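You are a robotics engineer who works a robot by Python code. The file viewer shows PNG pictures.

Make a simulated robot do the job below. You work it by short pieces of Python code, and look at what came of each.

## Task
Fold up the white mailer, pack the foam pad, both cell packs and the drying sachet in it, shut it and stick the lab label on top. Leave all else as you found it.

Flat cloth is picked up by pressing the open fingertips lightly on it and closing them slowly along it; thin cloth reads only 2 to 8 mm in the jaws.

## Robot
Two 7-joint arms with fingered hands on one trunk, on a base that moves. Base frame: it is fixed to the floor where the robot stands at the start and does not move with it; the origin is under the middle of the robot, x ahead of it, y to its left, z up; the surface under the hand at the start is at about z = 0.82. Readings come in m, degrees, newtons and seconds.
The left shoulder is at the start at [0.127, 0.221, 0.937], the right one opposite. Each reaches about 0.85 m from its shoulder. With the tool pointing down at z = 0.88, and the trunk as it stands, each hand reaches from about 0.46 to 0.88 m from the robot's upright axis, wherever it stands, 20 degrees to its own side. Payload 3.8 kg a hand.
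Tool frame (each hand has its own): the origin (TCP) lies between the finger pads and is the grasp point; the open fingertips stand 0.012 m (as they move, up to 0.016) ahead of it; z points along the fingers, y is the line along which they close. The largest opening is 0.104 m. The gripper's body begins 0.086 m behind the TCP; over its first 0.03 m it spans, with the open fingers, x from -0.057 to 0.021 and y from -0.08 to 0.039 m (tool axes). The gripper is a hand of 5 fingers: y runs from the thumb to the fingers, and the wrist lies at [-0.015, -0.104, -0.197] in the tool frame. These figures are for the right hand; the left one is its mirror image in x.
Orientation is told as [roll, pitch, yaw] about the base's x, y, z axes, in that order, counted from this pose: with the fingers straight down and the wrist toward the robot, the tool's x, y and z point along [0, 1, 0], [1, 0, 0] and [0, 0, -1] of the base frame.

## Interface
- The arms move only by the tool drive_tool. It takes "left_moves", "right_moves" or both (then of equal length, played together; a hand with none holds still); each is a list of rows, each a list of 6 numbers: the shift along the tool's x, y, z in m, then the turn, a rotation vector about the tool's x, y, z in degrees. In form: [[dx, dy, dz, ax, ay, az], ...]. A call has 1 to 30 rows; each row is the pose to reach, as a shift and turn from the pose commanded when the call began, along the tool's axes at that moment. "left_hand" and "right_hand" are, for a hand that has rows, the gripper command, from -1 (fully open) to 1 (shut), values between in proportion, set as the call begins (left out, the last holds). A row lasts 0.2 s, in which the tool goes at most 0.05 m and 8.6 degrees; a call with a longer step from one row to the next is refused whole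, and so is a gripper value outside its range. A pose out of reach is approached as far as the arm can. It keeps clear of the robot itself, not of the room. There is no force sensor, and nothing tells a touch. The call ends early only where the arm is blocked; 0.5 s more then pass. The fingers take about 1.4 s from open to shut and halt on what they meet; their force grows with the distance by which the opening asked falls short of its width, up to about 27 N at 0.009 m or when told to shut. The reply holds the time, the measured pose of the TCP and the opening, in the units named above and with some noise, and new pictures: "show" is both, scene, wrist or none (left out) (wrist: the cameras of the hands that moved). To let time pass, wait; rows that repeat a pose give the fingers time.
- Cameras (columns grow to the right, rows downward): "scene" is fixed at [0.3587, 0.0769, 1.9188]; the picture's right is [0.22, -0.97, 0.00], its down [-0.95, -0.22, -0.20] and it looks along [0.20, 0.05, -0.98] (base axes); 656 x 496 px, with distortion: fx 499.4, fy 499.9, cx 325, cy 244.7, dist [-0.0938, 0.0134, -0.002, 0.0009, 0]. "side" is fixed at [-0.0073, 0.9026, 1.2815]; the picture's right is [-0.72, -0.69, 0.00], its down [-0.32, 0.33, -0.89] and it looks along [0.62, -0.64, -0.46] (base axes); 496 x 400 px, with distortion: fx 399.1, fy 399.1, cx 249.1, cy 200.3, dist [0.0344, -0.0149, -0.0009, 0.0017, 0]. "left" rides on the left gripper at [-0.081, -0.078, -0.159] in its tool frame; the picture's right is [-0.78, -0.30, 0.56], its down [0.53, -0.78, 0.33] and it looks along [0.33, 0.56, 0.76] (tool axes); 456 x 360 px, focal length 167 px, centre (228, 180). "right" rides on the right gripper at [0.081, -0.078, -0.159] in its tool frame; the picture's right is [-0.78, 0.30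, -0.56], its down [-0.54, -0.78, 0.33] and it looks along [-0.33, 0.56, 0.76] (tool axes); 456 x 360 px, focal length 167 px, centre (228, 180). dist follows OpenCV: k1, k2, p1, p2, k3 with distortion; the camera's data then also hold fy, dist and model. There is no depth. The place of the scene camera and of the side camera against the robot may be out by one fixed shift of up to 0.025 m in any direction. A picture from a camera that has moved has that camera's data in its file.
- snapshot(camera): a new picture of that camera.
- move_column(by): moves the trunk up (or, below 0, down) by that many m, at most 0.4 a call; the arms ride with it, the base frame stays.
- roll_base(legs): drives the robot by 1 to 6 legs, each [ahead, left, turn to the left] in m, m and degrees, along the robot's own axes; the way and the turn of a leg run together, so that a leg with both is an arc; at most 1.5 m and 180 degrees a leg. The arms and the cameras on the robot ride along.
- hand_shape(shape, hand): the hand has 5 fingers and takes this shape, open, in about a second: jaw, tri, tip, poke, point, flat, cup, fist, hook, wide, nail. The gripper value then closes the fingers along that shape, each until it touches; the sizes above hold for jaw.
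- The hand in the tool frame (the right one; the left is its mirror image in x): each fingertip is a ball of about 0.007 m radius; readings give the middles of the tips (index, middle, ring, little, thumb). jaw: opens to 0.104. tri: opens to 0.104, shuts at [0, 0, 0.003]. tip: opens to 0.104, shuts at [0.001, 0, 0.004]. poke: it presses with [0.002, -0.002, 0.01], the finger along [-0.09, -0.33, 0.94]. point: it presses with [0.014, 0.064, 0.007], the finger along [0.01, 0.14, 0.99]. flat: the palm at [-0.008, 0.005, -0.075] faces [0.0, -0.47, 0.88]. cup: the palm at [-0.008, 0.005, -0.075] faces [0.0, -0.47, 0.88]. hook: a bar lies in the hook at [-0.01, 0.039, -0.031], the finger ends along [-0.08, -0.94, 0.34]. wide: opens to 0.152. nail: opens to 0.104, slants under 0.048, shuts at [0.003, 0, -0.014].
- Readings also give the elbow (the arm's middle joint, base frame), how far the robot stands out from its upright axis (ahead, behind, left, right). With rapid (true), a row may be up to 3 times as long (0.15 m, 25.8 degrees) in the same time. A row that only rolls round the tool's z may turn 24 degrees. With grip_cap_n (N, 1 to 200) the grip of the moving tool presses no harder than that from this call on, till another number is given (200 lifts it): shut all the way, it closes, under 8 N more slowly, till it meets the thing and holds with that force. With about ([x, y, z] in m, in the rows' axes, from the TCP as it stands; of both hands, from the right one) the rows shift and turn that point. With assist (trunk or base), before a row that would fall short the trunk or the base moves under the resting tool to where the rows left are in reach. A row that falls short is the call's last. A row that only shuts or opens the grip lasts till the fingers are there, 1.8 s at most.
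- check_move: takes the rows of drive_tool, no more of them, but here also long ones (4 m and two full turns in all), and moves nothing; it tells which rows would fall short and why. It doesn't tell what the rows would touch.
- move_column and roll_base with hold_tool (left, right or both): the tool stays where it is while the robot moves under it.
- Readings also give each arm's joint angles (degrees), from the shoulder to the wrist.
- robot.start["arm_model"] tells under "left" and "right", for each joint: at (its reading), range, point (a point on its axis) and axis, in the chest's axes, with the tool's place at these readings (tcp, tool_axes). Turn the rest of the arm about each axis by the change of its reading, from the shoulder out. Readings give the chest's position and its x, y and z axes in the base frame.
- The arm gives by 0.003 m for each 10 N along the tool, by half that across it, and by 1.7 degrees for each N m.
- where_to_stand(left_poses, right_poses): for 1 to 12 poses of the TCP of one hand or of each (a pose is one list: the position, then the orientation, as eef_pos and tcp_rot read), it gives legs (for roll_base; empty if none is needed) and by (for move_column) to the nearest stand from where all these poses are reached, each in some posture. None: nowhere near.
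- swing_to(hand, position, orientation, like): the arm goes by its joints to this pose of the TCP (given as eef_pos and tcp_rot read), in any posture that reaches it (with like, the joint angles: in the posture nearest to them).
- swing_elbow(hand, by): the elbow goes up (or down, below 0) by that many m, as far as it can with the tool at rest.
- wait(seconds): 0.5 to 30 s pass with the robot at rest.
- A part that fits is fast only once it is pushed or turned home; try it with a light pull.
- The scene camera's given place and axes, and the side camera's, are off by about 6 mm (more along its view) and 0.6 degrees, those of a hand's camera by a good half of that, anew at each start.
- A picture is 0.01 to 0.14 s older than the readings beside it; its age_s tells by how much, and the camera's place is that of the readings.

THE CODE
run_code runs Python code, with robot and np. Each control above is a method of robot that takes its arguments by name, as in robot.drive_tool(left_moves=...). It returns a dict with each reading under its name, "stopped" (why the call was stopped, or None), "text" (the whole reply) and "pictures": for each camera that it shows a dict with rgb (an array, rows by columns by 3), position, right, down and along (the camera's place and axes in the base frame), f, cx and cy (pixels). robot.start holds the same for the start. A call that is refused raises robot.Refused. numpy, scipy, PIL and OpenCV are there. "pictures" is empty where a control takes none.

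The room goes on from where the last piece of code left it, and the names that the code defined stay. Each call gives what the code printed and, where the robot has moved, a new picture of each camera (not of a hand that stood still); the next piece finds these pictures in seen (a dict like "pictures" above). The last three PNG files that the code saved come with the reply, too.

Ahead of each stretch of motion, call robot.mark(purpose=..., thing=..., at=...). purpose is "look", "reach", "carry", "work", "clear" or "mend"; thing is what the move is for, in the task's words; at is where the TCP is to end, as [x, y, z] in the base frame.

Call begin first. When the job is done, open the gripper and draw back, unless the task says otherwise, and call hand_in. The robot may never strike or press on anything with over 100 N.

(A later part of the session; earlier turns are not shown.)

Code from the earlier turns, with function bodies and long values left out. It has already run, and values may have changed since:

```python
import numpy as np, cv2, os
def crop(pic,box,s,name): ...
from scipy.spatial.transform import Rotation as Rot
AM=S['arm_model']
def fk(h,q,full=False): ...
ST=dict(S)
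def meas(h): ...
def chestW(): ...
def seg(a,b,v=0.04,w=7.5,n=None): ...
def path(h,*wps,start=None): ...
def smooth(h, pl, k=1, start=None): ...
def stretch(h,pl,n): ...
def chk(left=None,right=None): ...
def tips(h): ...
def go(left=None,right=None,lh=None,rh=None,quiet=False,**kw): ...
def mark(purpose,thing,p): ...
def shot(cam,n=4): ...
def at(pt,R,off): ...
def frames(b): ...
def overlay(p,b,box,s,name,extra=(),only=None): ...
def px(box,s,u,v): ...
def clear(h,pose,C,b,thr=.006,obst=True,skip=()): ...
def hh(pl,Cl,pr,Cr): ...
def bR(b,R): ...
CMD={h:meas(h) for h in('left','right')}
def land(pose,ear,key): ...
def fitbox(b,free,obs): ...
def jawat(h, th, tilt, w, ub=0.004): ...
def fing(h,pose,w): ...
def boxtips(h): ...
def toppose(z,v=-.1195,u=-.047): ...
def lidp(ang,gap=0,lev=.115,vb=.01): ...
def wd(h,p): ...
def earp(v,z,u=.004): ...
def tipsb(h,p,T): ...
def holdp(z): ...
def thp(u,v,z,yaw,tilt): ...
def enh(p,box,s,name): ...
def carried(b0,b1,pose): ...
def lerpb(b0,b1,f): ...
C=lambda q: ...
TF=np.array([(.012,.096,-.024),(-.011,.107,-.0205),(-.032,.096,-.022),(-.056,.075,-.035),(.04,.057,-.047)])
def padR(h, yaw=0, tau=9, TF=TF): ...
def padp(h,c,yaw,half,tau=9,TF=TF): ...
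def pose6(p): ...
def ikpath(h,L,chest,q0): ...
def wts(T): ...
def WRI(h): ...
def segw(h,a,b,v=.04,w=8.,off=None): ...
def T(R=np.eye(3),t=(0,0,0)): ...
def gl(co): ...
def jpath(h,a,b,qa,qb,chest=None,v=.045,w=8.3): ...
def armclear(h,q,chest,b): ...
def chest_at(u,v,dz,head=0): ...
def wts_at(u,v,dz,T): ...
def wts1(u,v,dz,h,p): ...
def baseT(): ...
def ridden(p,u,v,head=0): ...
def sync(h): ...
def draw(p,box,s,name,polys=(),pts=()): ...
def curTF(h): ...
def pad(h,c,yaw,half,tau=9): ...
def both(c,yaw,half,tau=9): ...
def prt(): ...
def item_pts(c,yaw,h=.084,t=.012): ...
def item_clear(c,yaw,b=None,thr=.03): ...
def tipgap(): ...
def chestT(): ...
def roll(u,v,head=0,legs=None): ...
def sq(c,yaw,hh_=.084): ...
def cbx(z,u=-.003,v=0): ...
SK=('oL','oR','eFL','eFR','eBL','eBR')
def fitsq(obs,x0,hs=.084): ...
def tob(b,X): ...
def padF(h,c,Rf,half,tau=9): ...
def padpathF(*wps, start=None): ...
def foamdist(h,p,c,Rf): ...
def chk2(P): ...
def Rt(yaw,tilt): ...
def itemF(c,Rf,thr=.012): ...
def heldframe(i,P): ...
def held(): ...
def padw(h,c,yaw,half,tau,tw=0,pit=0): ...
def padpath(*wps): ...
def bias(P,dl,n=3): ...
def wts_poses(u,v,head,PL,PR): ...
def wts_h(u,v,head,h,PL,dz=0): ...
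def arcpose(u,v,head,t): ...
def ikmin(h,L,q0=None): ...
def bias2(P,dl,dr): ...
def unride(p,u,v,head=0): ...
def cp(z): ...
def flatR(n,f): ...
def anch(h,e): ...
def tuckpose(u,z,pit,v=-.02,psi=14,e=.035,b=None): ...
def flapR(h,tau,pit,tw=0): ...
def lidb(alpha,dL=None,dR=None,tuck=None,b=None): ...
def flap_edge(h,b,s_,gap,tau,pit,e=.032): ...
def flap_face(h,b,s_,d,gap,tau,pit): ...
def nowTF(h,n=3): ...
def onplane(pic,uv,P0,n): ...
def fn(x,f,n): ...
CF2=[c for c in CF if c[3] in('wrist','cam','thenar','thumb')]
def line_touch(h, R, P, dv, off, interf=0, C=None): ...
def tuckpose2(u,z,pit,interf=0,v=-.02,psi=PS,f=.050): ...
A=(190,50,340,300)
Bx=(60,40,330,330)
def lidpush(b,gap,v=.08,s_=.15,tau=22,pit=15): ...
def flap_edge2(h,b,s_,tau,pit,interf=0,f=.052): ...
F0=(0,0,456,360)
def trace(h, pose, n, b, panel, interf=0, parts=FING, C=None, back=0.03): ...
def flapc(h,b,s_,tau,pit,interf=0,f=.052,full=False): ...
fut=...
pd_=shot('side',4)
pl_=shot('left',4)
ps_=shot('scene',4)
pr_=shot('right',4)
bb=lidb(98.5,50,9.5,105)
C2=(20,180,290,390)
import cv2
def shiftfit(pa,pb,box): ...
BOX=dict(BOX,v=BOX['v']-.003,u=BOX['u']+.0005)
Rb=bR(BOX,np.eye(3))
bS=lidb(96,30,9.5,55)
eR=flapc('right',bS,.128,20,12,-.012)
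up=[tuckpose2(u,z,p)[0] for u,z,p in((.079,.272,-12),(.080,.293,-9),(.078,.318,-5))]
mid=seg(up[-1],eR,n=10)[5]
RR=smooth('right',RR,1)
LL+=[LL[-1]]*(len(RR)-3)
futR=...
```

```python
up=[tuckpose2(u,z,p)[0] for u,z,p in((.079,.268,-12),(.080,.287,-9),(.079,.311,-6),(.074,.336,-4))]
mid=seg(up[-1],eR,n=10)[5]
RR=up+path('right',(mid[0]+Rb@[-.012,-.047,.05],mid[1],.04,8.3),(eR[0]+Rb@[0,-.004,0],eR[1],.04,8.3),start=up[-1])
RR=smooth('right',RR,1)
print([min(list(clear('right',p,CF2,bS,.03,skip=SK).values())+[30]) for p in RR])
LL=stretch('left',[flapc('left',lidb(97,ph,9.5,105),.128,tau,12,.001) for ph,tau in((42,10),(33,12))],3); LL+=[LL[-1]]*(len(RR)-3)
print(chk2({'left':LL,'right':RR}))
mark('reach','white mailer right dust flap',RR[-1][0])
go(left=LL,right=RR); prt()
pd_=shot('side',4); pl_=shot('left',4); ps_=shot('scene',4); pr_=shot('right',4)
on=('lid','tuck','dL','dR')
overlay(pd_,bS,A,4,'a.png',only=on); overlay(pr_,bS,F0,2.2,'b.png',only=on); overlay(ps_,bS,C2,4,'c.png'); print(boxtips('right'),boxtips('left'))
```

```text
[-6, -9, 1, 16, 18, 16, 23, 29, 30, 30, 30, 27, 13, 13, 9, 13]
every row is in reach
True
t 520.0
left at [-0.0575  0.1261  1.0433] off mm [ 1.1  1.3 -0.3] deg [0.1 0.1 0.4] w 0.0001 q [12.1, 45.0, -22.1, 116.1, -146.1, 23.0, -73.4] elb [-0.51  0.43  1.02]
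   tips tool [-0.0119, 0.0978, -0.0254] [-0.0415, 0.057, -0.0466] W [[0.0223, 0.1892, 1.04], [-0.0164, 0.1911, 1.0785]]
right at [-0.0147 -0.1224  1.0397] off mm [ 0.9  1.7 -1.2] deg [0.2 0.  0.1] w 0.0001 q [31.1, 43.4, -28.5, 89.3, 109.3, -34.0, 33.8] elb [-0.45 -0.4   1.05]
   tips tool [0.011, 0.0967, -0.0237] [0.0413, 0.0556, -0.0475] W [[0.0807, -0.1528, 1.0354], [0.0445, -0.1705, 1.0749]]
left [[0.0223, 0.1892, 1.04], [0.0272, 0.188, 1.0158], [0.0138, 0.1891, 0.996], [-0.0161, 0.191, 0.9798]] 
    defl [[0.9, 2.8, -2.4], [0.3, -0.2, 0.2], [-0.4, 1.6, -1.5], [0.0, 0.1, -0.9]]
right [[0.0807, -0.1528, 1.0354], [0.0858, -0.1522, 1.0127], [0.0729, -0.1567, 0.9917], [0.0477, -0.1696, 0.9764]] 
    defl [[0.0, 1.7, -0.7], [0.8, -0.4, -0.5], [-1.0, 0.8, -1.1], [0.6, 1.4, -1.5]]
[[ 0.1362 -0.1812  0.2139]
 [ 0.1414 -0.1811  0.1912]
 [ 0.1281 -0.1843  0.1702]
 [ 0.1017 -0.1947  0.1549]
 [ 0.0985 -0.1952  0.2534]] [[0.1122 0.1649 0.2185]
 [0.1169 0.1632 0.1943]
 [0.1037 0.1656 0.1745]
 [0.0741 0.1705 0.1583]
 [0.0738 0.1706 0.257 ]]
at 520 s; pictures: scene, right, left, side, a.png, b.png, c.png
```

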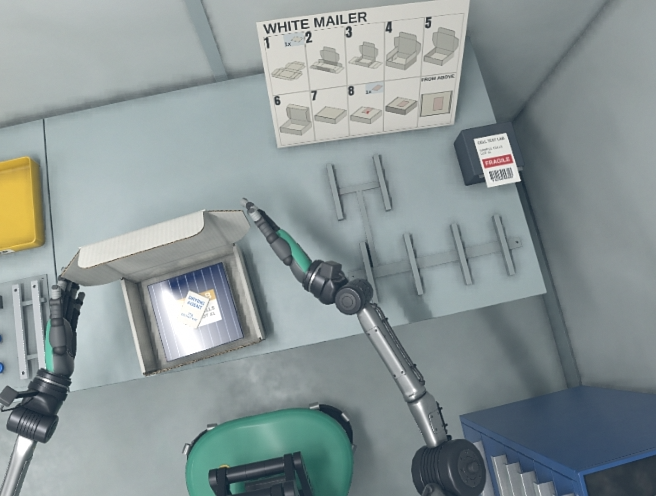

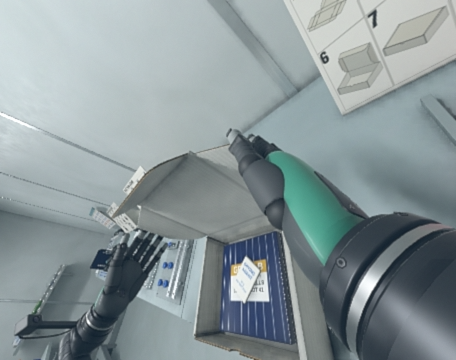

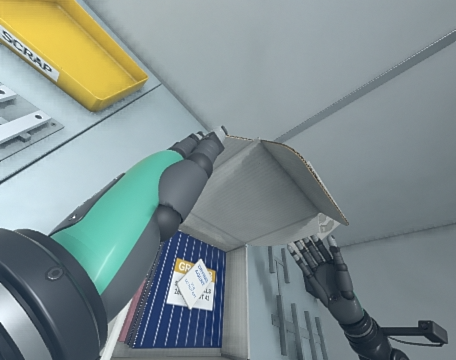

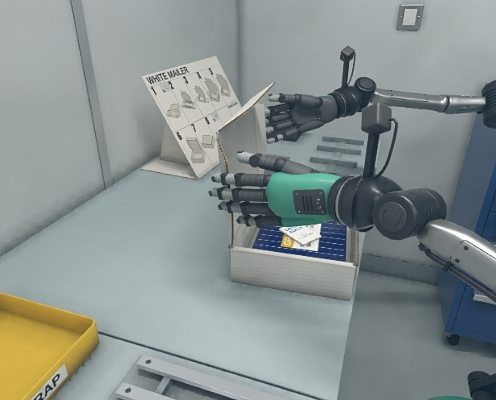

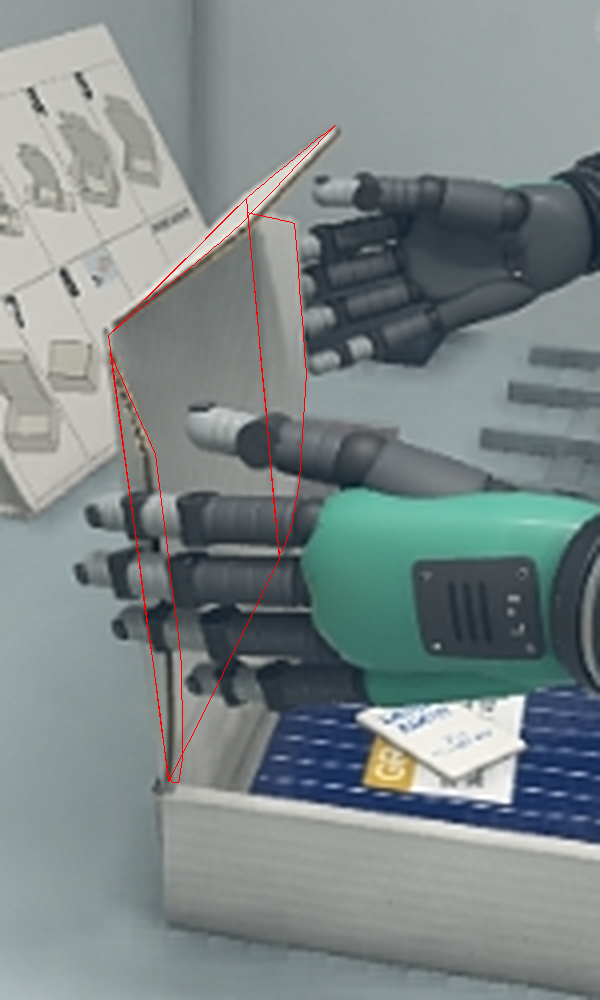

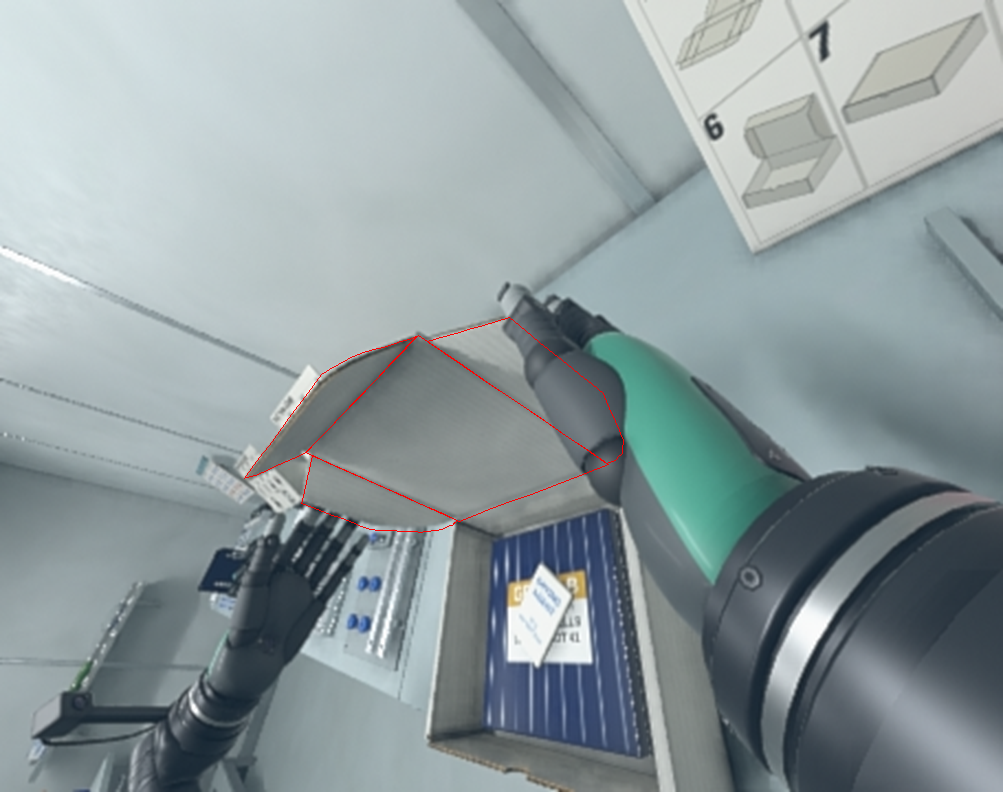

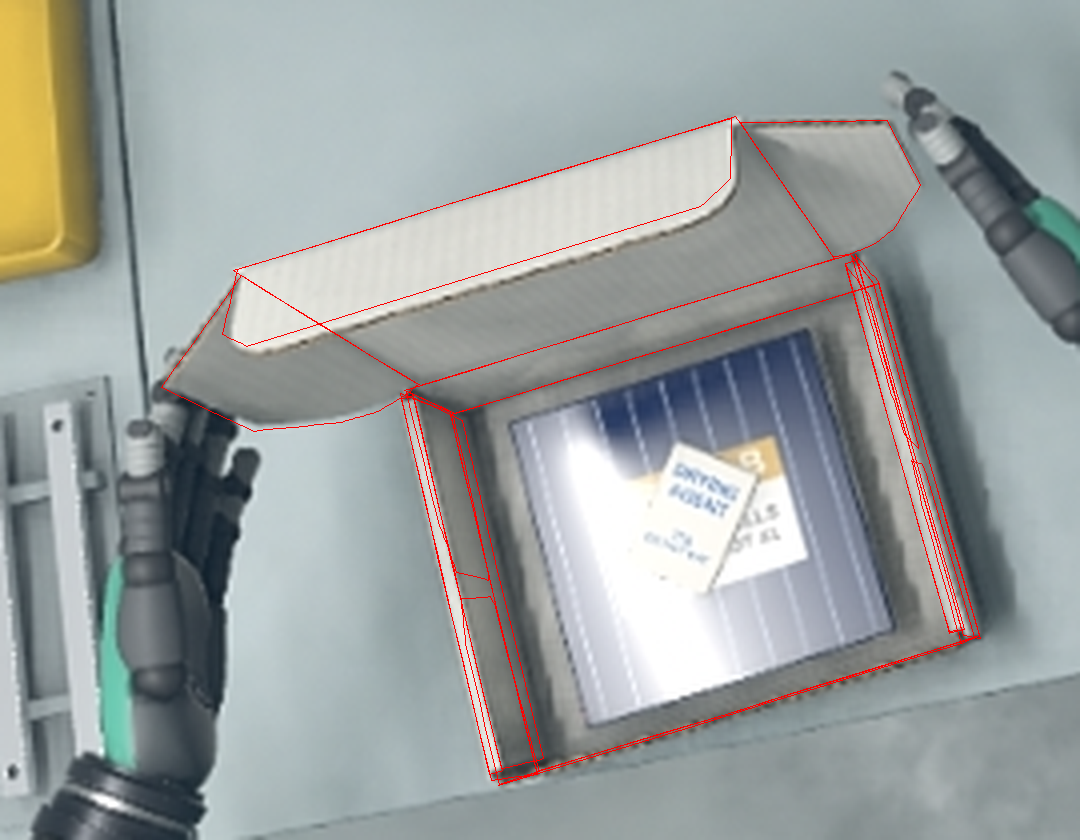

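```python
SCH=[(96,33,9.5,12,20,.135,-.006),(95.5,39,10,11,20,.14,0),(95,44,18,10,19,.14,.0015),(94.5,49,28,9,16,.14,.002),(94,54,39,7,12,.14,.002),(93.5,59,51,5,8,.14,.002),(93,67,63,3,4,.14,.002),(92.5,76,75,1,1,.14,.002),(92,86,86,0,0,.14,.002),(91.5,94,94,0,0,.14,.002),(91,99,99,0,0,.14,.002)]
LL=[];RR=[]
for al,pl,pr,tl,tr,s_,it in SCH:
    bb=lidb(al,pl,pr,59); a=flapc('left',bb,s_,tl,12,max(it,.001),full=True); c=flapc('right',bb,s_,tr,12,it,full=True); LL.append(a[0]); RR.append(c[0])
    print(pl,pr,a[1:],c[1:],{k:v for k,v in clear('left',a[0],CF2,bb,.01,skip=SK).items() if 'dL' not in k or 'thumb' in k},hh(a[0],CF2,c[0],CF2))
print(chk2({'left':LL,'right':RR}))
```

```text
33 9.5 (np.str_('ring'), array([0.087, 0.174, 0.186])) (np.str_('index'), array([ 0.119, -0.18 ,  0.226])) {} (319, 'index', 'index')
39 10 (np.str_('ring'), array([0.081, 0.17 , 0.191])) (np.str_('index'), array([ 0.117, -0.18 ,  0.231])) {} (310, 'index', 'index')
44 18 (np.str_('ring'), array([0.075, 0.167, 0.191])) (np.str_('ring'), array([ 0.1  , -0.18 ,  0.189])) {} (304, 'index', 'index')
49 28 (np.str_('ring'), array([0.07 , 0.163, 0.191])) (np.str_('ring'), array([ 0.089, -0.177,  0.19 ])) {} (296, 'index', 'index')
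54 39 (np.str_('ring'), array([0.066, 0.159, 0.191])) (np.str_('ring'), array([ 0.077, -0.171,  0.191])) {} (288, 'index', 'index')
59 51 (np.str_('ring'), array([0.061, 0.155, 0.191])) (np.str_('ring'), array([ 0.066, -0.162,  0.191])) {} (277, 'thenar', 'thenar')
67 63 (np.str_('ring'), array([0.071, 0.14 , 0.187])) (np.str_('ring'), array([ 0.073, -0.143,  0.187])) {} (252, 'wrist', 'wrist')
76 75 (np.str_('ring'), array([0.067, 0.134, 0.187])) (np.str_('ring'), array([ 0.067, -0.134,  0.187])) {} (222, 'wrist', 'wrist')
86 86 (np.str_('ring'), array([0.064, 0.126, 0.186])) (np.str_('ring'), array([ 0.064, -0.126,  0.186])) {} (200, 'wrist', 'wrist')
94 94 (np.str_('index'), array([0.07 , 0.12 , 0.229])) (np.str_('index'), array([ 0.07 , -0.12 ,  0.229])) {} (189, 'wrist', 'wrist')
99 99 (np.str_('index'), array([0.069, 0.117, 0.228])) (np.str_('index'), array([ 0.069, -0.117,  0.228])) {} (182, 'wrist', 'wrist')
left hand would fall short: row 9, 10, 11 (row 9: the arm would meet the robot's body; short by 0.009 m and 1.0 degrees; another posture of the arm reaches the last pose; with assist the robot looks for a place from which the rows are in reach)
False
at 520 s; pictures: scene, side
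```

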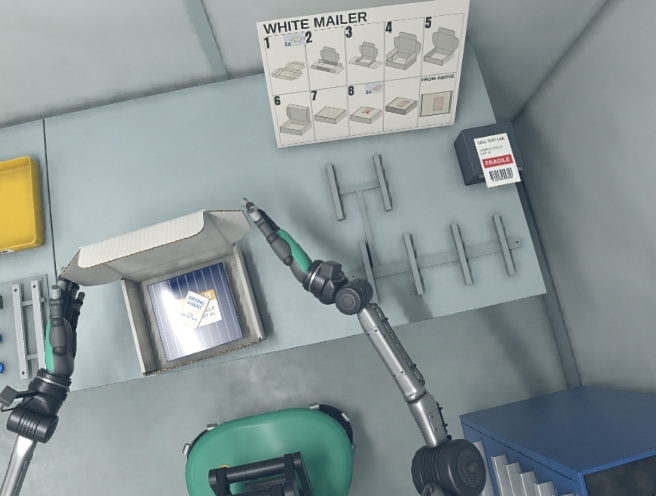

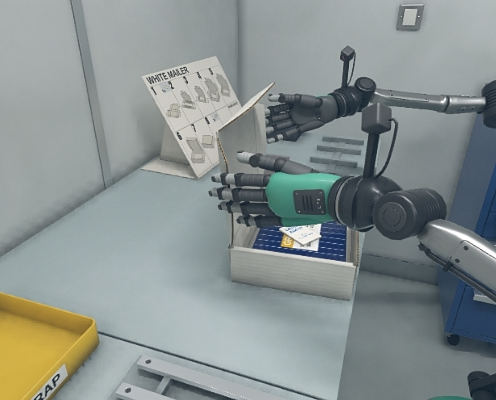

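```python
def selfmotion(h,pose,q0,ch=None,steps=40,d=4):
    ch=ch or chestW(); Pc=ch[1].T@(pose[0]-ch[0]); Rc=ch[1].T@pose[1]; out=[]
    def fix(q):
        for it in range(30):
            p,r_,pts,axs=fk(h,q,True); e=np.r_[Pc-p,0.3*Rot.from_matrix(Rc@r_.T).as_rotvec()]; J=np.r_[np.cross(axs,p-pts).T,0.3*axs.T]
            dq=J.T@np.linalg.solve(J@J.T+1e-5*np.eye(6),e); q=q+np.degrees(dq)*min(1,.3/max(1e-9,abs(dq).max()))
            if np.linalg.norm(e)<1e-5: break
        return q,J,pts
    for sg in(-1,1):
        q,J,pts=fix(np.array(q0,float)); prev=None; o=[]
        for k in range(steps):
            n=np.linalg.svd(J)[2][-1]
            n=n*(np.sign(n@prev) if prev is not None else sg*np.sign(-n[2])); prev=n
            q,J,pts=fix(q+n*d); o.append((q.round().astype(int).tolist(),(ch[1]@pts[3]+ch[0]).round(2).tolist()))
        out=o[::-1] if sg<0 else out+o
    return out
for nm,p in(('now',CMD['left']),('fold',flapc('left',lidb(91,99,99,59),.14,0,12)),('fold30',flapc('left',lidb(91,99,99,59),.14,8,30)),('low',flapc('left',lidb(42,99,99,59),.14,8,12))):
    print(nm)
    for x in selfmotion('left',p,ST['left_joint angles'],steps=48,d=5)[::6]: print('   ',x)
```

```text
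now
    ([70, -58, 92, 116, -169, 88, -189], [-0.41, 0.0, 1.16])
    ([51, -56, 71, 116, -163, 86, -180], [-0.43, 0.0, 1.11])
    ([34, -50, 51, 116, -156, 82, -170], [-0.46, 0.02, 1.07])
    ([20, -39, 33, 116, -148, 76, -158], [-0.48, 0.06, 1.01])
    ([10, -23, 19, 116, -141, 66, -144], [-0.51, 0.13, 0.97])
    ([6, -4, 8, 116, -135, 54, -129], [-0.53, 0.21, 0.94])
    ([5, 15, -2, 116, -133, 42, -113], [-0.54, 0.31, 0.95])
    ([7, 32, -12, 116, -136, 30, -95], [-0.53, 0.38, 0.98])
    ([13, 47, -24, 116, -148, 22, -70], [-0.51, 0.43, 1.03])
    ([20, 55, -34, 116, -162, 18, -48], [-0.5, 0.46, 1.06])
    ([29, 60, -45, 116, -178, 17, -27], [-0.48, 0.47, 1.09])
    ([40, 64, -58, 116, -192, 18, -8], [-0.47, 0.48, 1.12])
    ([54, 67, -74, 116, -204, 19, 10], [-0.46, 0.49, 1.15])
    ([70, 67, -92, 116, -213, 22, 24], [-0.45, 0.49, 1.18])
    ([87, 66, -112, 116, -220, 26, 36], [-0.43, 0.49, 1.21])
    ([104, 61, -132, 116, -225, 31, 49], [-0.41, 0.48, 1.24])
fold
    ([64, -80, 88, 125, -163, 64, -191], [-0.5, -0.05, 1.19])
    ([44, -79, 67, 125, -162, 63, -187], [-0.51, -0.05, 1.18])
    ([24, -76, 45, 125, -162, 62, -182], [-0.52, -0.05, 1.15])
    ([7, -68, 25, 125, -161, 59, -173], [-0.54, -0.03, 1.11])
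    ([-3, -52, 10, 125, -160, 54, -156], [-0.57, 0.0, 1.05])
    ([-5, -33, 0, 125, -162, 49, -135], [-0.58, 0.07, 0.99])
    ([-4, -15, -7, 125, -167, 44, -113], [-0.58, 0.15, 0.95])
    ([-1, 2, -13, 125, -173, 41, -91], [-0.57, 0.23, 0.94])
    ([5, 20, -22, 125, -182, 41, -64], [-0.54, 0.32, 0.95])
    ([13, 34, -32, 125, -189, 42, -42], [-0.51, 0.38, 0.99])
    ([25, 46, -46, 125, -195, 45, -23], [-0.47, 0.42, 1.04])
    ([41, 53, -64, 125, -198, 48, -8], [-0.44, 0.45, 1.09])
    ([60, 56, -84, 125, -199, 51, 5], [-0.42, 0.46, 1.13])
    ([79, 55, -104, 125, -200, 55, 16], [-0.39, 0.46, 1.18])
    ([97, 51, -123, 125, -200, 58, 28], [-0.37, 0.44, 1.23])
    ([113, 41, -141, 125, -198, 63, 43], [-0.35, 0.41, 1.29])
fold30
    ([81, -73, 92, 125, -195, 78, -172], [-0.46, -0.04, 1.21])
    ([61, -72, 71, 125, -193, 79, -166], [-0.47, -0.04, 1.18])
    ([42, -68, 50, 125, -190, 81, -159], [-0.48, -0.03, 1.14])
    ([25, -59, 30, 125, -184, 82, -149], [-0.49, -0.01, 1.09])
    ([15, -44, 15, 125, -177, 82, -133], [-0.5, 0.03, 1.03])
    ([11, -24, 4, 125, -168, 80, -116], [-0.51, 0.11, 0.97])
    ([11, -4, -4, 125, -160, 74, -98], [-0.51, 0.21, 0.95])
    ([14, 16, -13, 125, -154, 67, -80], [-0.49, 0.31, 0.96])
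    ([22, 37, -26, 125, -150, 57, -59], [-0.47, 0.4, 1.01])
    ([35, 51, -41, 125, -150, 50, -43], [-0.45, 0.45, 1.07])
    ([52, 59, -60, 125, -152, 45, -30], [-0.43, 0.47, 1.13])
    ([70, 62, -80, 125, -154, 41, -19], [-0.42, 0.48, 1.17])
    ([88, 62, -100, 125, -158, 37, -7], [-0.41, 0.48, 1.21])
    ([106, 59, -119, 125, -164, 35, 6], [-0.4, 0.47, 1.26])
    ([121, 53, -136, 125, -172, 33, 23], [-0.39, 0.45, 1.3])
    ([132, 43, -149, 125, -182, 32, 43], [-0.38, 0.42, 1.35])
low
    ([25, -75, 68, 127, -145, 80, -199], [-0.53, -0.04, 1.14])
    ([5, -71, 47, 127, -142, 77, -194], [-0.55, -0.04, 1.12])
    ([-12, -63, 27, 127, -138, 70, -186], [-0.59, -0.02, 1.08])
    ([-22, -46, 12, 127, -134, 59, -173], [-0.64, 0.02, 1.03])
    ([-25, -27, 3, 127, -132, 46, -158], [-0.67, 0.1, 0.99])
    ([-25, -8, -4, 127, -135, 34, -140], [-0.69, 0.19, 0.96])
    ([-23, 7, -10, 127, -145, 25, -119], [-0.68, 0.26, 0.96])
    ([-21, 17, -15, 127, -160, 20, -96], [-0.66, 0.31, 0.96])
    ([-18, 27, -20, 127, -180, 19, -69], [-0.64, 0.35, 0.97])
    ([-14, 34, -25, 127, -197, 20, -46], [-0.62, 0.39, 0.99])
    ([-8, 43, -32, 127, -212, 23, -24], [-0.59, 0.42, 1.01])
    ([3, 52, -45, 127, -222, 30, -5], [-0.55, 0.45, 1.04])
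    ([19, 59, -63, 127, -227, 37, 8], [-0.51, 0.47, 1.07])
    ([38, 62, -83, 127, -228, 44, 17], [-0.48, 0.48, 1.1])
    ([57, 62, -103, 127, -228, 50, 25], [-0.44, 0.47, 1.13])
    ([76, 57, -124, 127, -227, 57, 33], [-0.41, 0.46, 1.16])
at 520 s; pictures: none, as the robot has not moved
```

```python
def best(h,pose,ch,q0):
    S=selfmotion(h,pose,q0,ch,steps=14,d=7); rg=np.array(AM[h]['range'])
    S=[(q,e) for q,e in S if q[1]>=28 and -100<q[2]<0]
    m=[min(np.min(np.array(q)-rg[:,0]),np.min(rg[:,1]-np.array(q))) for q,e in S]
    if not m: return None
    i=int(np.argmax(m)); return int(m[i]),S[i][0]
for du,dv in((0,0),(0,-.1),(-.06,-.1)):
    ch=chest_at(-.601+du,.013+dv,0)
    for tau,pit in((0,30),(8,12),(8,22),(8,32),(15,12),(15,22)):
        print(du,dv,tau,pit,[best('left',flapc('left',lidb(al,99,99,59),.14,tau,pit),ch,[22,37,-26,125,-150,57,-59]) for al in(91,65,42)])
```

```text
0 0 0 30 [(2, [31, 41, -39, 125, -162, 61, -39]), (-9, [7, 29, -27, 133, -173, 61, -52]), (-18, [-4, 29, -28, 133, -182, 52, -51])]
0 0 8 12 [(-1, [6, 29, -20, 125, -165, 35, -71]), (-10, [-8, 30, -20, 130, -174, 28, -67]), (-22, [-16, 29, -21, 127, -186, 19, -62])]
0 0 8 22 [(7, [12, 30, -20, 126, -157, 50, -69]), (0, [-3, 28, -18, 133, -164, 45, -71]), (-6, [-13, 28, -19, 131, -170, 35, -70])]
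0 0 8 32 [(17, [29, 44, -33, 124, -147, 56, -52]), (7, [5, 28, -18, 133, -157, 60, -68]), (1, [-6, 29, -19, 133, -163, 51, -68])]
0 0 15 12 [(21, [4, 28, -13, 123, -141, 35, -94]), (15, [-10, 28, -13, 129, -144, 28, -96]), (18, [-18, 30, -15, 126, -144, 17, -101])]
0 0 15 22 [(20, [11, 28, -13, 124, -141, 50, -86]), (13, [-4, 28, -12, 131, -145, 44, -88]), (14, [-14, 30, -14, 130, -149, 33, -88])]
0 -0.1 0 30 [(17, [11, 38, -9, 126, -147, 58, -65]), (9, [-6, 32, -3, 135, -153, 55, -70]), (8, [-18, 28, -3, 135, -156, 45, -75])]
0 -0.1 8 12 [(21, [-3, 33, -1, 123, -134, 32, -96]), (15, [-18, 40, -1, 129, -142, 20, -87]), (18, [-26, 33, -1, 126, -127, 14, -112])]
0 -0.1 8 22 [(19, [3, 33, -1, 125, -135, 48, -88]), (12, [-14, 46, -1, 132, -142, 33, -75]), (13, [-23, 39, -1, 131, -142, 26, -85])]
0 -0.1 8 32 [(21, [11, 31, -1, 123, -133, 65, -84]), (12, [-6, 45, -1, 132, -135, 49, -74]), (11, [-17, 42, -1, 133, -139, 41, -78])]
0 -0.1 15 12 [(25, [-1, 56, -9, 119, -114, 17, -97]), (18, [-18, 53, -2, 126, -113, 12, -105]), (21, [-24, 58, -8, 123, -139, -1, -83])]
0 -0.1 15 22 [(23, [4, 46, -3, 121, -117, 40, -95]), (16, [-15, 58, -1, 128, -122, 24, -86]), (17, [-24, 54, -1, 127, -123, 17, -94])]
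-0.06 -0.1 0 30 [(21, [30, 48, -28, 113, -143, 49, -55]), (13, [7, 28, -7, 123, -151, 56, -75]), (10, [-4, 29, -8, 124, -154, 47, -74])]
-0.06 -0.1 8 12 [(33, [10, 29, -6, 111, -131, 34, -102]), (26, [-4, 30, -4, 118, -132, 27, -103]), (27, [-13, 28, -4, 117, -123, 21, -117])]
-0.06 -0.1 8 22 [(32, [18, 41, -14, 112, -132, 41, -83]), (23, [1, 28, -2, 121, -135, 44, -95]), (23, [-9, 28, -2, 121, -135, 36, -99])]
-0.06 -0.1 8 32 [(34, [25, 39, -13, 110, -129, 56, -80]), (24, [8, 30, -3, 120, -135, 58, -86]), (22, [-3, 28, -2, 122, -137, 51, -91])]
-0.06 -0.1 15 12 [(37, [11, 30, -2, 107, -112, 39, -119]), (29, [-3, 36, -3, 115, -108, 28, -121]), (31, [-3, 59, -24, 113, -133, 0, -83])]
-0.06 -0.1 15 22 [(36, [17, 31, -3, 108, -119, 51, -106]), (27, [2, 38, -2, 117, -118, 41, -103]), (27, [-8, 36, -2, 117, -116, 34, -111])]
at 520 s; pictures: none, as the robot has not moved
```

```python
SCH=[(96,33,9.5,13,20,.135,-.006),(95.5,39,10,14,20,.14,0),(95,44,18,15,19,.14,.0015),(94.5,49,28,16,17,.14,.002),(94,54,39,16,16,.14,.002),(93.5,59,51,16,16,.14,.002),(93,67,63,16,16,.14,.002),(92.5,76,75,16,16,.14,.002),(92,86,86,16,16,.14,.002),(91.5,94,94,16,16,.14,.002),(91,99,99,16,16,.14,.002)]
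LL=[];RR=[]
for al,pl,pr,tl,tr,s_,it in SCH:
    bb=lidb(al,pl,pr,59); a=flapc('left',bb,s_,tl,12,max(it,.001),f=.055,full=True); c=flapc('right',bb,s_,tr,12,it,f=.055,full=True); LL.append(a[0]); RR.append(c[0])
    print(pl,pr,a[1:],c[1:],{k:v for k,v in clear('left',a[0],CF2,bb,.01,skip=SK).items() if 'dL' not in k or 'thumb' in k})
print(chk2({'left':LL,'right':RR}))
def lower(h,p0,b0,al,pit,tau=16,it=.002,ph=99):
    s=1 if h=='left' else -1; k='dL' if s>0 else 'dR'; piv=(TF[1]*.6+TF[0]*.4)*[-s,1,1]
    b=lidb(al,ph,ph,59); X=frames(b)['lid']@np.linalg.inv(frames(b0)['lid'])@np.r_[p0[0]+p0[1]@piv,1]
    R=bR(b,flapR(h,tau,pit)); return trace(h,at(X[:3],R,piv),bR(b,np.eye(3))@[0,-s,0],b,k,it)
b0=lidb(91,99,99,59); L2=[];R2=[]
for al,pit in((80,11),(70,10),(60,8),(50,6),(44,5),(38,4)):
    a=lower('left',LL[-1],b0,al,pit); c=lower('right',RR[-1],b0,al,pit); L2.append(a[0]); R2.append(c[0])
    print(al,a[1:],clear('left',a[0],CF2,lidb(al,99,99,59),.015))
print(chk2({'left':LL+L2,'right':RR+R2}))
```

```text
33 9.5 (np.str_('ring'), array([0.089, 0.172, 0.185])) (np.str_('index'), array([ 0.116, -0.182,  0.226])) {}
39 10 (np.str_('ring'), array([0.083, 0.168, 0.191])) (np.str_('index'), array([ 0.115, -0.182,  0.232])) {}
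44 18 (np.str_('ring'), array([0.078, 0.165, 0.191])) (np.str_('ring'), array([ 0.102, -0.178,  0.189])) {}
49 28 (np.str_('ring'), array([0.082, 0.153, 0.188])) (np.str_('ring'), array([ 0.091, -0.174,  0.189])) {}
54 39 (np.str_('ring'), array([0.078, 0.15 , 0.188])) (np.str_('ring'), array([ 0.08 , -0.168,  0.19 ])) {}
59 51 (np.str_('ring'), array([0.074, 0.147, 0.188])) (np.str_('ring'), array([ 0.078, -0.152,  0.187])) {}
67 63 (np.str_('index'), array([0.077, 0.139, 0.23 ])) (np.str_('ring'), array([ 0.071, -0.144,  0.187])) {}
76 75 (np.str_('index'), array([0.073, 0.133, 0.23 ])) (np.str_('index'), array([ 0.073, -0.133,  0.23 ])) {}
86 86 (np.str_('index'), array([0.071, 0.126, 0.23 ])) (np.str_('index'), array([ 0.071, -0.126,  0.23 ])) {}
94 94 (np.str_('index'), array([0.071, 0.12 , 0.229])) (np.str_('index'), array([ 0.071, -0.12 ,  0.229])) {}
99 99 (np.str_('middle'), array([0.078, 0.118, 0.205])) (np.str_('middle'), array([ 0.078, -0.118,  0.205])) {}
every row is in reach
True
80 (np.str_('index'), array([0.043, 0.118, 0.22 ])) {'ring/dL': 2, 'middle/dL': -1, 'index/dL': -2}
70 (np.str_('index'), array([0.02 , 0.118, 0.208])) {'ring/dL': 3, 'middle/dL': -1, 'index/dL': -2}
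60 (np.str_('index'), array([-0.001,  0.118,  0.192])) {'thumb/tuck': 14, 'ring/dL': 4, 'middle/dL': -1, 'index/dL': -2}
50 (np.str_('index'), array([-0.019,  0.119,  0.173])) {'thumb/tuck': 11, 'ring/dL': 4, 'middle/dL': 0, 'index/dL': -2}
44 (np.str_('index'), array([-0.028,  0.119,  0.16 ])) {'thumb/tuck': 10, 'ring/dL': 4, 'middle/dL': 0, 'index/dL': -2}
38 (np.str_('index'), array([-0.035,  0.119,  0.147])) {'thumb/tuck': 9, 'little/eFL': 8, 'ring/dL': 4, 'middle/dL': 0, 'index/dL': -2, 'little/oL': 4, 'little/sL': 3, 'little/iL': 7}
every row is in reach
True
at 520 s; pictures: scene, side
```

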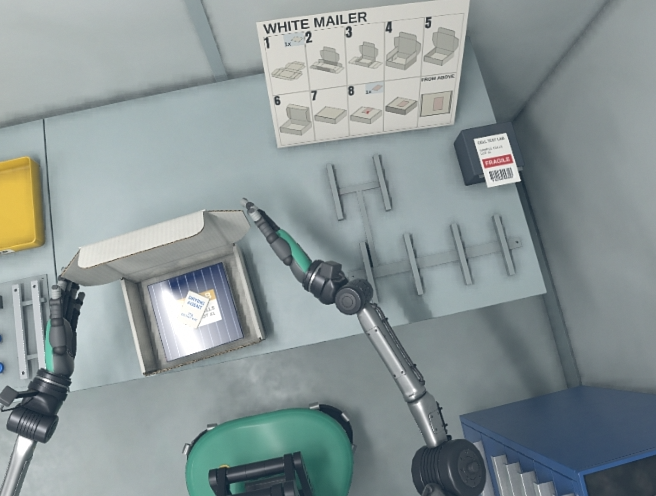

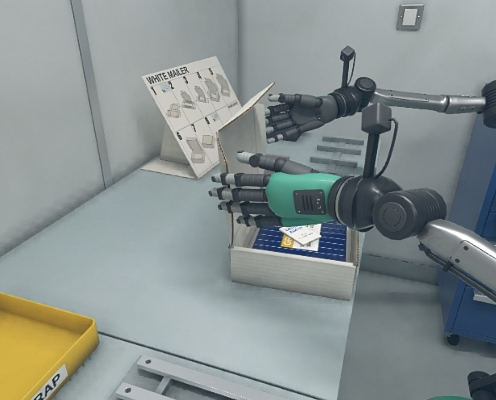

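```python
mark('work','white mailer dust flaps',RR[-1][0])
go(left=LL[:6],right=RR[:6]); prt()
pd_=shot('side',4); pl_=shot('left',4); ps_=shot('scene',4); pr_=shot('right',4)
bb=lidb(93.5,59,51,59)
overlay(pl_,bb,F0,2.2,'a.png',only=on); overlay(pr_,bb,F0,2.2,'b.png',only=on); overlay(ps_,bb,C2,4,'c.png'); print(boxtips('right'),boxtips('left'))
```

```text
t 521.7
left at [-0.0879  0.111   1.055 ] off mm [ 1.3  0.8 -1.1] deg [0.2 0.1 0.5] w 0.0001 q [9.9, 48.9, -22.0, 121.3, -143.4, 22.6, -73.4] elb [-0.52  0.44  1.04]
   tips tool [-0.0119, 0.0978, -0.0254] [-0.0415, 0.057, -0.0466] W [[-0.004, 0.1685, 1.0517], [-0.0425, 0.1729, 1.0903]]
right at [-0.0634 -0.0917  1.0555] off mm [ 1.6 -3.2 -0.3] deg [-0.3  0.1 -0.2] w 0.0001 q [29.2, 55.4, -38.2, 107.8, 91.4, -16.5, 60.9] elb [-0.48 -0.44  1.08]
   tips tool [0.0122, 0.0959, -0.0251] [0.0413, 0.0556, -0.0475] W [[0.0287, -0.1303, 1.0529], [-0.0079, -0.1437, 1.091]]
left [[-0.004, 0.1685, 1.0517], [0.0007, 0.167, 1.0275], [-0.013, 0.1679, 1.0078], [-0.0422, 0.173, 0.9915]] 
    defl [[0.9, 2.8, -2.4], [0.3, -0.2, 0.2], [-0.4, 0.8, -0.6], [0.0, 0.1, -0.9]]
right [[0.0287, -0.1303, 1.0529], [0.0346, -0.1291, 1.0287], [0.0228, -0.1359, 1.0081], [-0.006, -0.1436, 0.9924]] 
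    defl [[1.2, 0.9, -2.1], [0.8, -0.4, -0.5], [-0.7, 2.6, -4.0], [0.3, 0.2, -1.3]]
[[ 0.0867 -0.1537  0.2314]
 [ 0.0927 -0.1531  0.2072]
 [ 0.0803 -0.1586  0.1866]
 [ 0.0509 -0.1634  0.1709]
 [ 0.049  -0.1634  0.2695]] [[0.0839 0.1469 0.2302]
 [0.0885 0.1449 0.206 ]
 [0.0749 0.1472 0.1863]
 [0.0463 0.1552 0.17  ]
 [0.0461 0.1552 0.2688]]
at 522 s; pictures: scene, right, left, side, a.png, b.png, c.png
```

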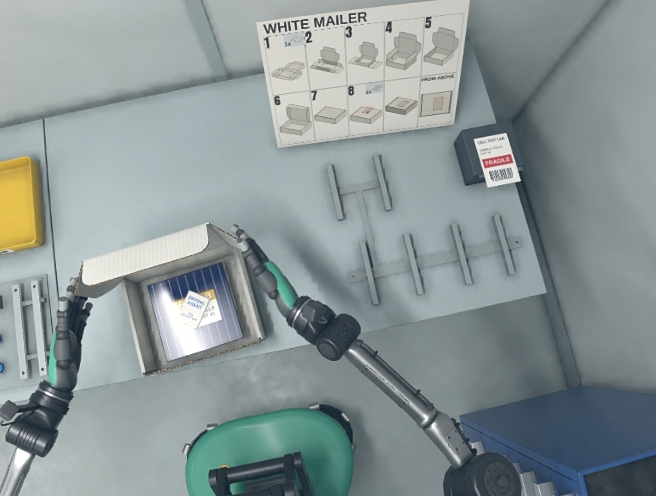

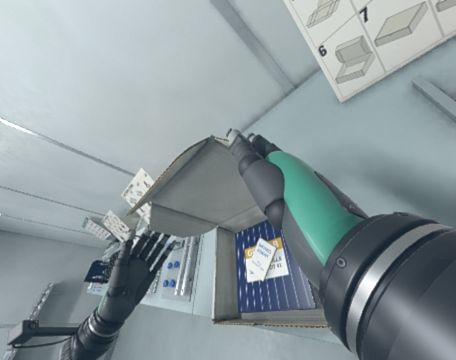

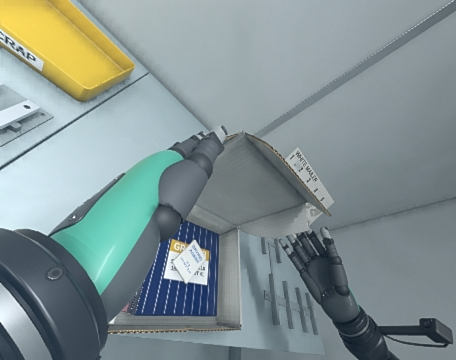

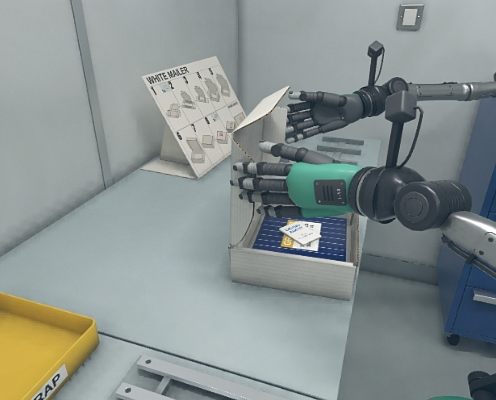

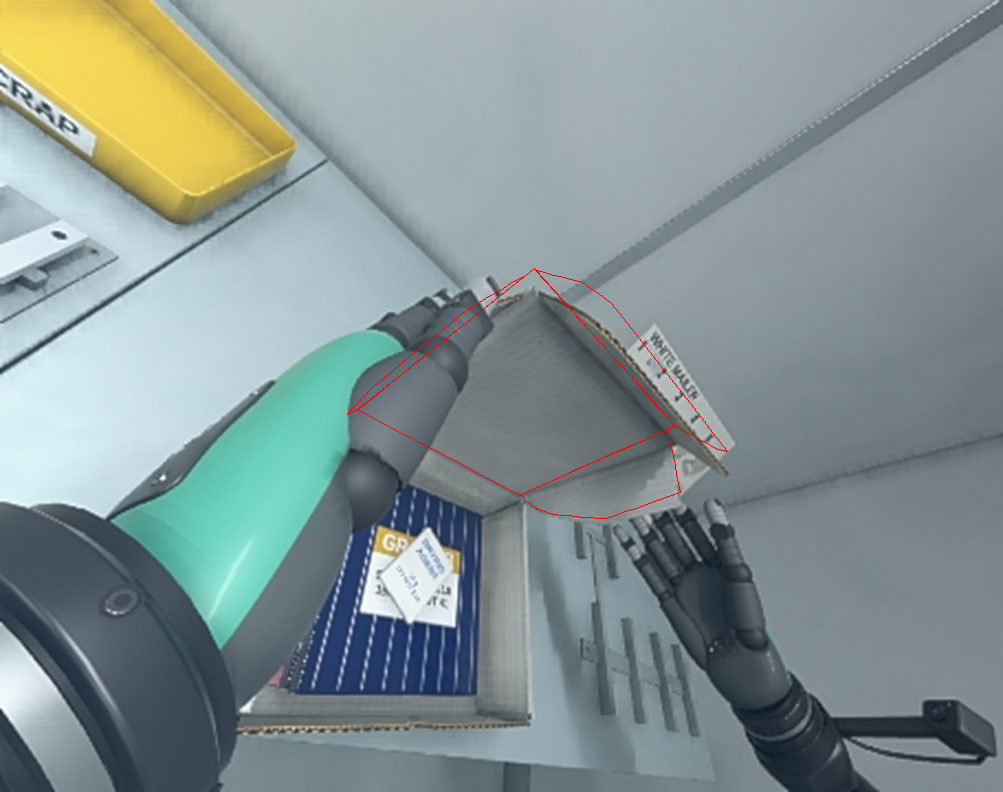

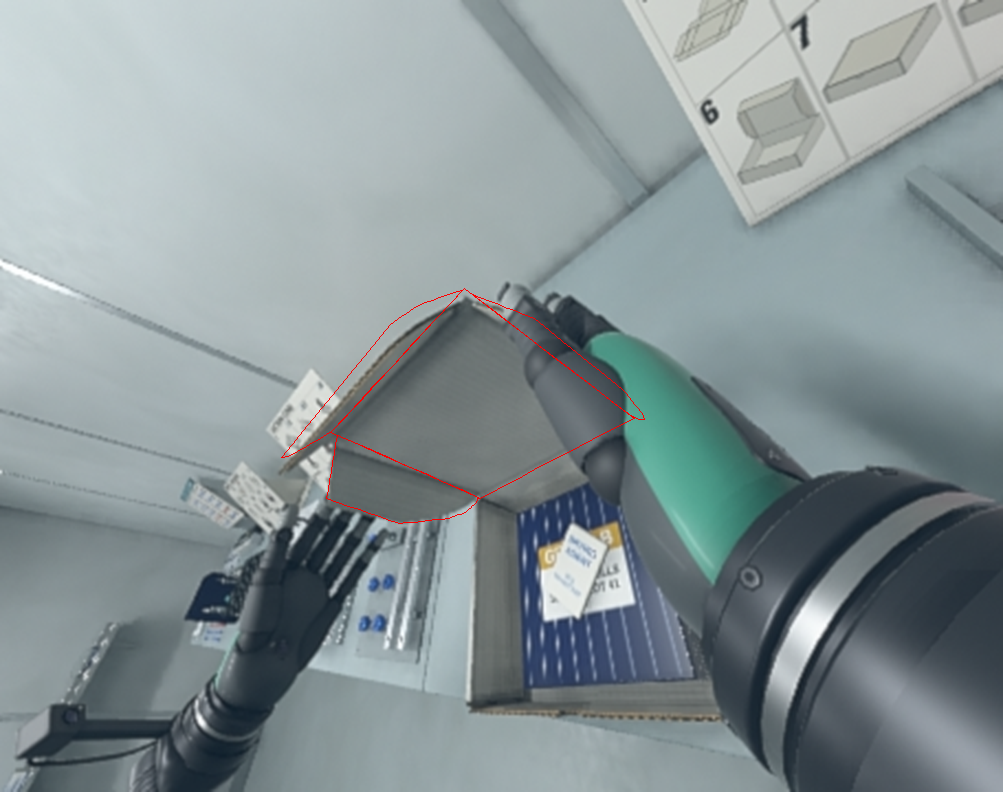

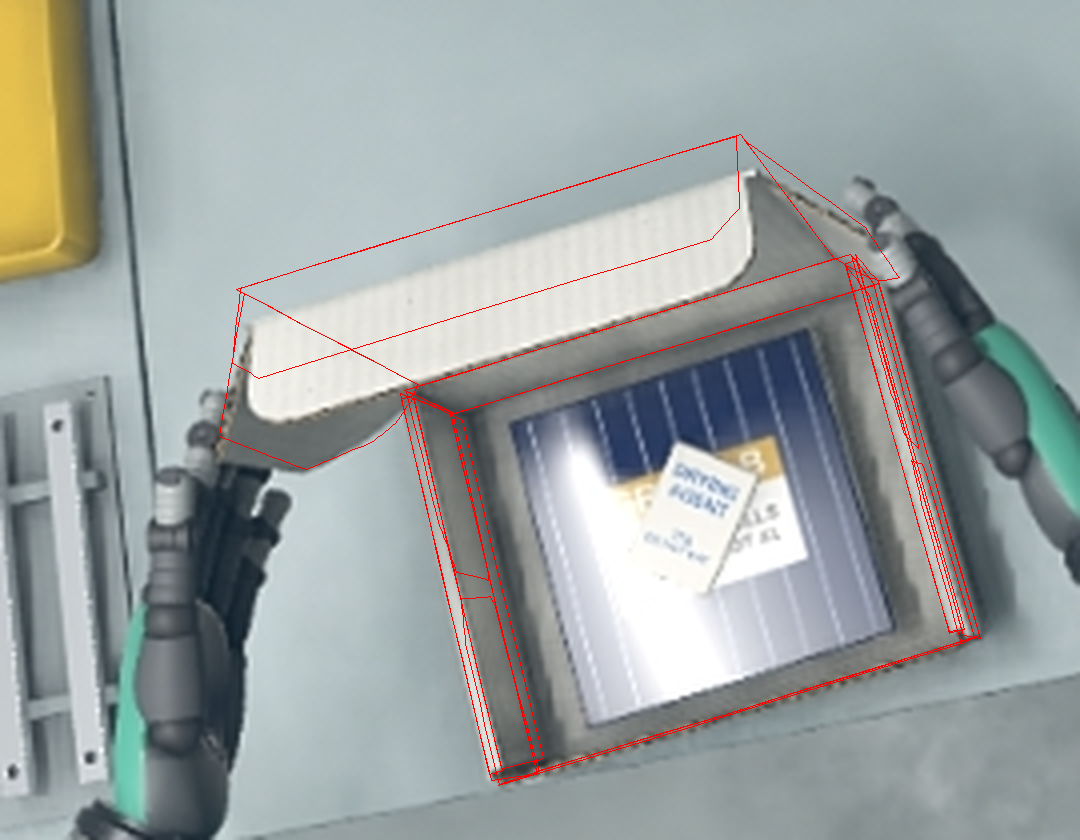

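```python
obs=[(ps_,'lid',(.37,.1138),px(C2,4,248,326)),(ps_,'lid',(.37,-.1138),px(C2,4,753,172)),(ps_,'dL',(.3426,.1748),px(C2,4,220,458)),(ps_,'dR',(.3426,-.1748),px(C2,4,877,242)),
(pl_,'lid',(.37,.1138),px(F0,2.2,536,288)),(pr_,'lid',(.37,-.1138),px(F0,2.2,465,297)),(pr_,'dL',(.3426,.1748),px(F0,2.2,327,503)),(pl_,'dR',(.3426,-.1748),px(F0,2.2,683,500))]
b3=fitbox(lidb(88,52,42,59),['lid','dL','dR'],obs); print(180-b3['B']-b3['lid'])
overlay(ps_,b3,C2,4,'c.png')
for h,k in(('left','dL'),('right','dR')):
    Fk=np.linalg.inv(frames(b3)[k]); print(h,((Fk@np.c_[tips(h),np.ones(5)].T).T[:,:3]-[.171,(.1138 if h=='left' else -.1138),0]).round(4).tolist())
    print(clear(h,meas(h),CF2,b3,.006,skip=SK))
```

```text
{'lid': 3.0024, 'dL': 52.8326, 'dR': 44.46} res [-1.4 -1.1 -1.1 -1.5 -1.1  0.8  1.5  0.3 -0.1 -3.1 -1.2  1.8 -0.8  3.
 -0.6  1.3]
89.27780233179878
left [[0.161, 0.0346, -0.0153], [0.1368, 0.03, -0.0163], [0.1172, 0.0424, -0.0098], [0.1013, 0.0702, 0.0013], [0.2001, 0.0694, 0.0007]]
{'ring/dL': 0, 'middle/dL': 5, 'index/dL': 3, 'little/dL': 1}
right [[0.1621, -0.0393, -0.0169], [0.1379, -0.0349, -0.0205], [0.1174, -0.0478, -0.0153], [0.1022, -0.0719, 0.0024], [0.2008, -0.0723, 0.0029]]
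{'ring/dR': 1, 'middle/dR': 5, 'index/dR': 3, 'little/dR': 3}
at 522 s; pictures: c.png
```

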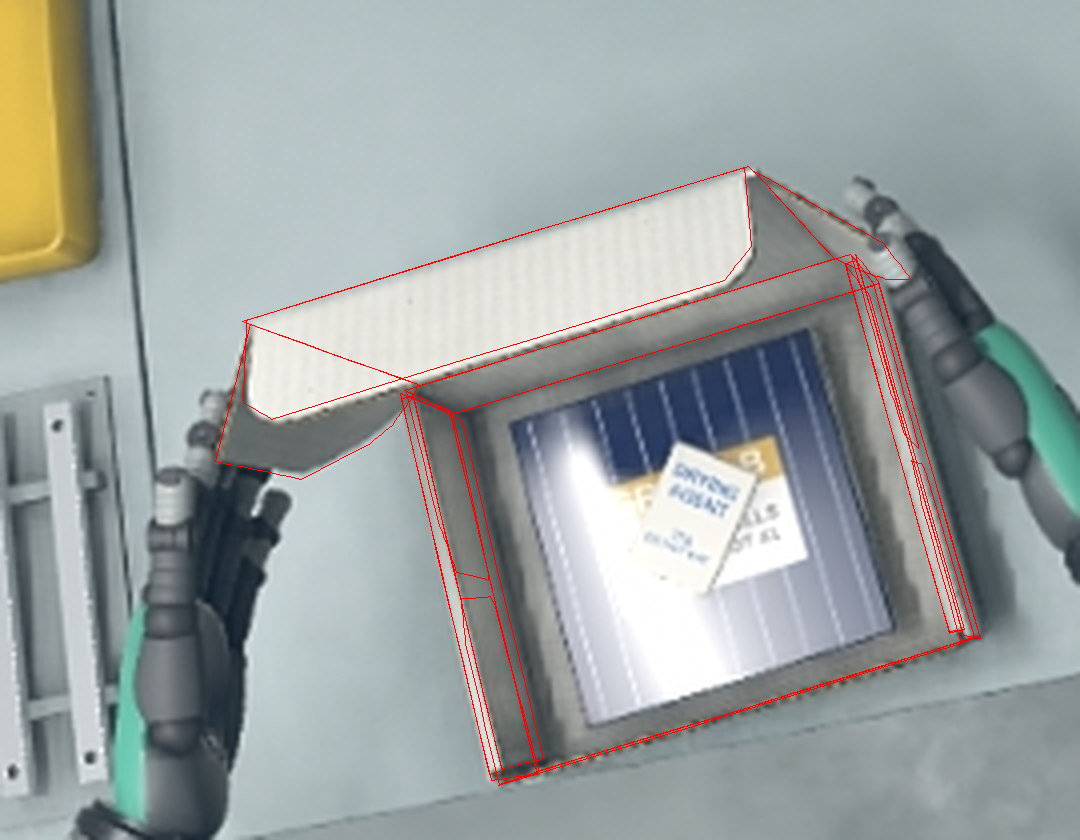

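```python
SCH=[(89,60,54,.002),(88.5,68,64,.0025),(88,77,75,.003),(87.5,86,85,.0035),(87,93,93,.004),(86.5,98,98,.004)]
LL=[flapc('left',lidb(al,pl,pr,59),.14,16,12,it,f=.050) for al,pl,pr,it in SCH]
RR=[flapc('right',lidb(al,pl,pr,59),.14,16,12,it+.001,f=.051) for al,pl,pr,it in SCH]
for h,P in(('left',LL),('right',RR)): print([tob(BOX,p[0]).round(4).tolist() for p in [CMD[h]]+P])
print(chk2({'left':LL,'right':RR}))
go(left=LL,right=RR); prt()
pd_=shot('side',4); pl_=shot('left',4); ps_=shot('scene',4); pr_=shot('right',4)
bb=lidb(86.5,98,98,59)
overlay(pl_,bb,F0,2.2,'a.png',only=on); overlay(pr_,bb,F0,2.2,'b.png',only=on); overlay(ps_,bb,C2,4,'c.png'); print(boxtips('right'),boxtips('left'))
```

```text
[[-0.0067, 0.0974, 0.2346], [-0.0136, 0.0951, 0.2297], [-0.0181, 0.0892, 0.2291], [-0.0214, 0.0825, 0.2284], [-0.023, 0.0766, 0.2278], [-0.0234, 0.0722, 0.2272], [-0.0233, 0.0698, 0.2267]]
[[-0.0023, -0.1027, 0.2343], [-0.0117, -0.0985, 0.2299], [-0.0178, -0.0915, 0.2293], [-0.0224, -0.083, 0.2287], [-0.0243, -0.0763, 0.228], [-0.0247, -0.0712, 0.2274], [-0.0246, -0.0687, 0.2269]]
every row is in reach
True
t 523.5
left at [-0.1013  0.0816  1.049 ] off mm [1.7 0.5 0.8] deg [ 0.4 -0.4  0.8] w 0.0001 q [7.1, 42.2, -22.0, 123.7, -151.0, 26.1, -73.2] elb [-0.53  0.41  1.01]
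   tips tool [-0.0119, 0.0978, -0.0254] [-0.0415, 0.057, -0.0466] W [[-0.0177, 0.1395, 1.0466], [-0.0565, 0.1437, 1.0849]]
right at [-0.0881 -0.0615  1.0487] off mm [ 2.4 -4.7  0.3] deg [-0.3 -0.2 -0.5] w 0.0001 q [25.4, 54.0, -38.2, 113.8, 68.0, -15.1, 81.4] elb [-0.48 -0.44  1.07]
   tips tool [0.0125, 0.097, -0.0256] [0.0413, 0.0556, -0.0475] W [[0.0048, -0.1013, 1.0467], [-0.0331, -0.1139, 1.0845]]
left [[-0.0177, 0.1395, 1.0466], [-0.0127, 0.1399, 1.0223], [-0.0286, 0.1372, 1.0029], [-0.0554, 0.144, 0.9861]] 
    defl [[0.9, 2.8, -2.4], [0.1, 0.4, -1.4], [-0.5, -2.1, 0.3], [0.0, 0.1, -0.9]]
right [[0.0048, -0.1013, 1.0467], [0.0125, -0.1013, 1.0213], [-0.0043, -0.1011, 1.0025], [-0.0307, -0.1137, 0.9859]] 
    defl [[1.5, 2.0, -2.6], [0.1, 2.7, -1.8], [0.1, -0.6, 0.6], [0.3, 0.2, -1.3]]
[[ 0.0659 -0.1224  0.2252]
 [ 0.0735 -0.1232  0.1998]
 [ 0.0569 -0.1213  0.181 ]
 [ 0.0293 -0.1312  0.1644]
 [ 0.0269 -0.1312  0.263 ]] [[0.0674 0.1194 0.2251]
 [0.0724 0.1193 0.2008]
 [0.0563 0.1182 0.1814]
 [0.0303 0.1277 0.1646]
 [0.0292 0.1274 0.2634]]
at 524 s; pictures: scene, right, left, side, a.png, b.png, c.png
```

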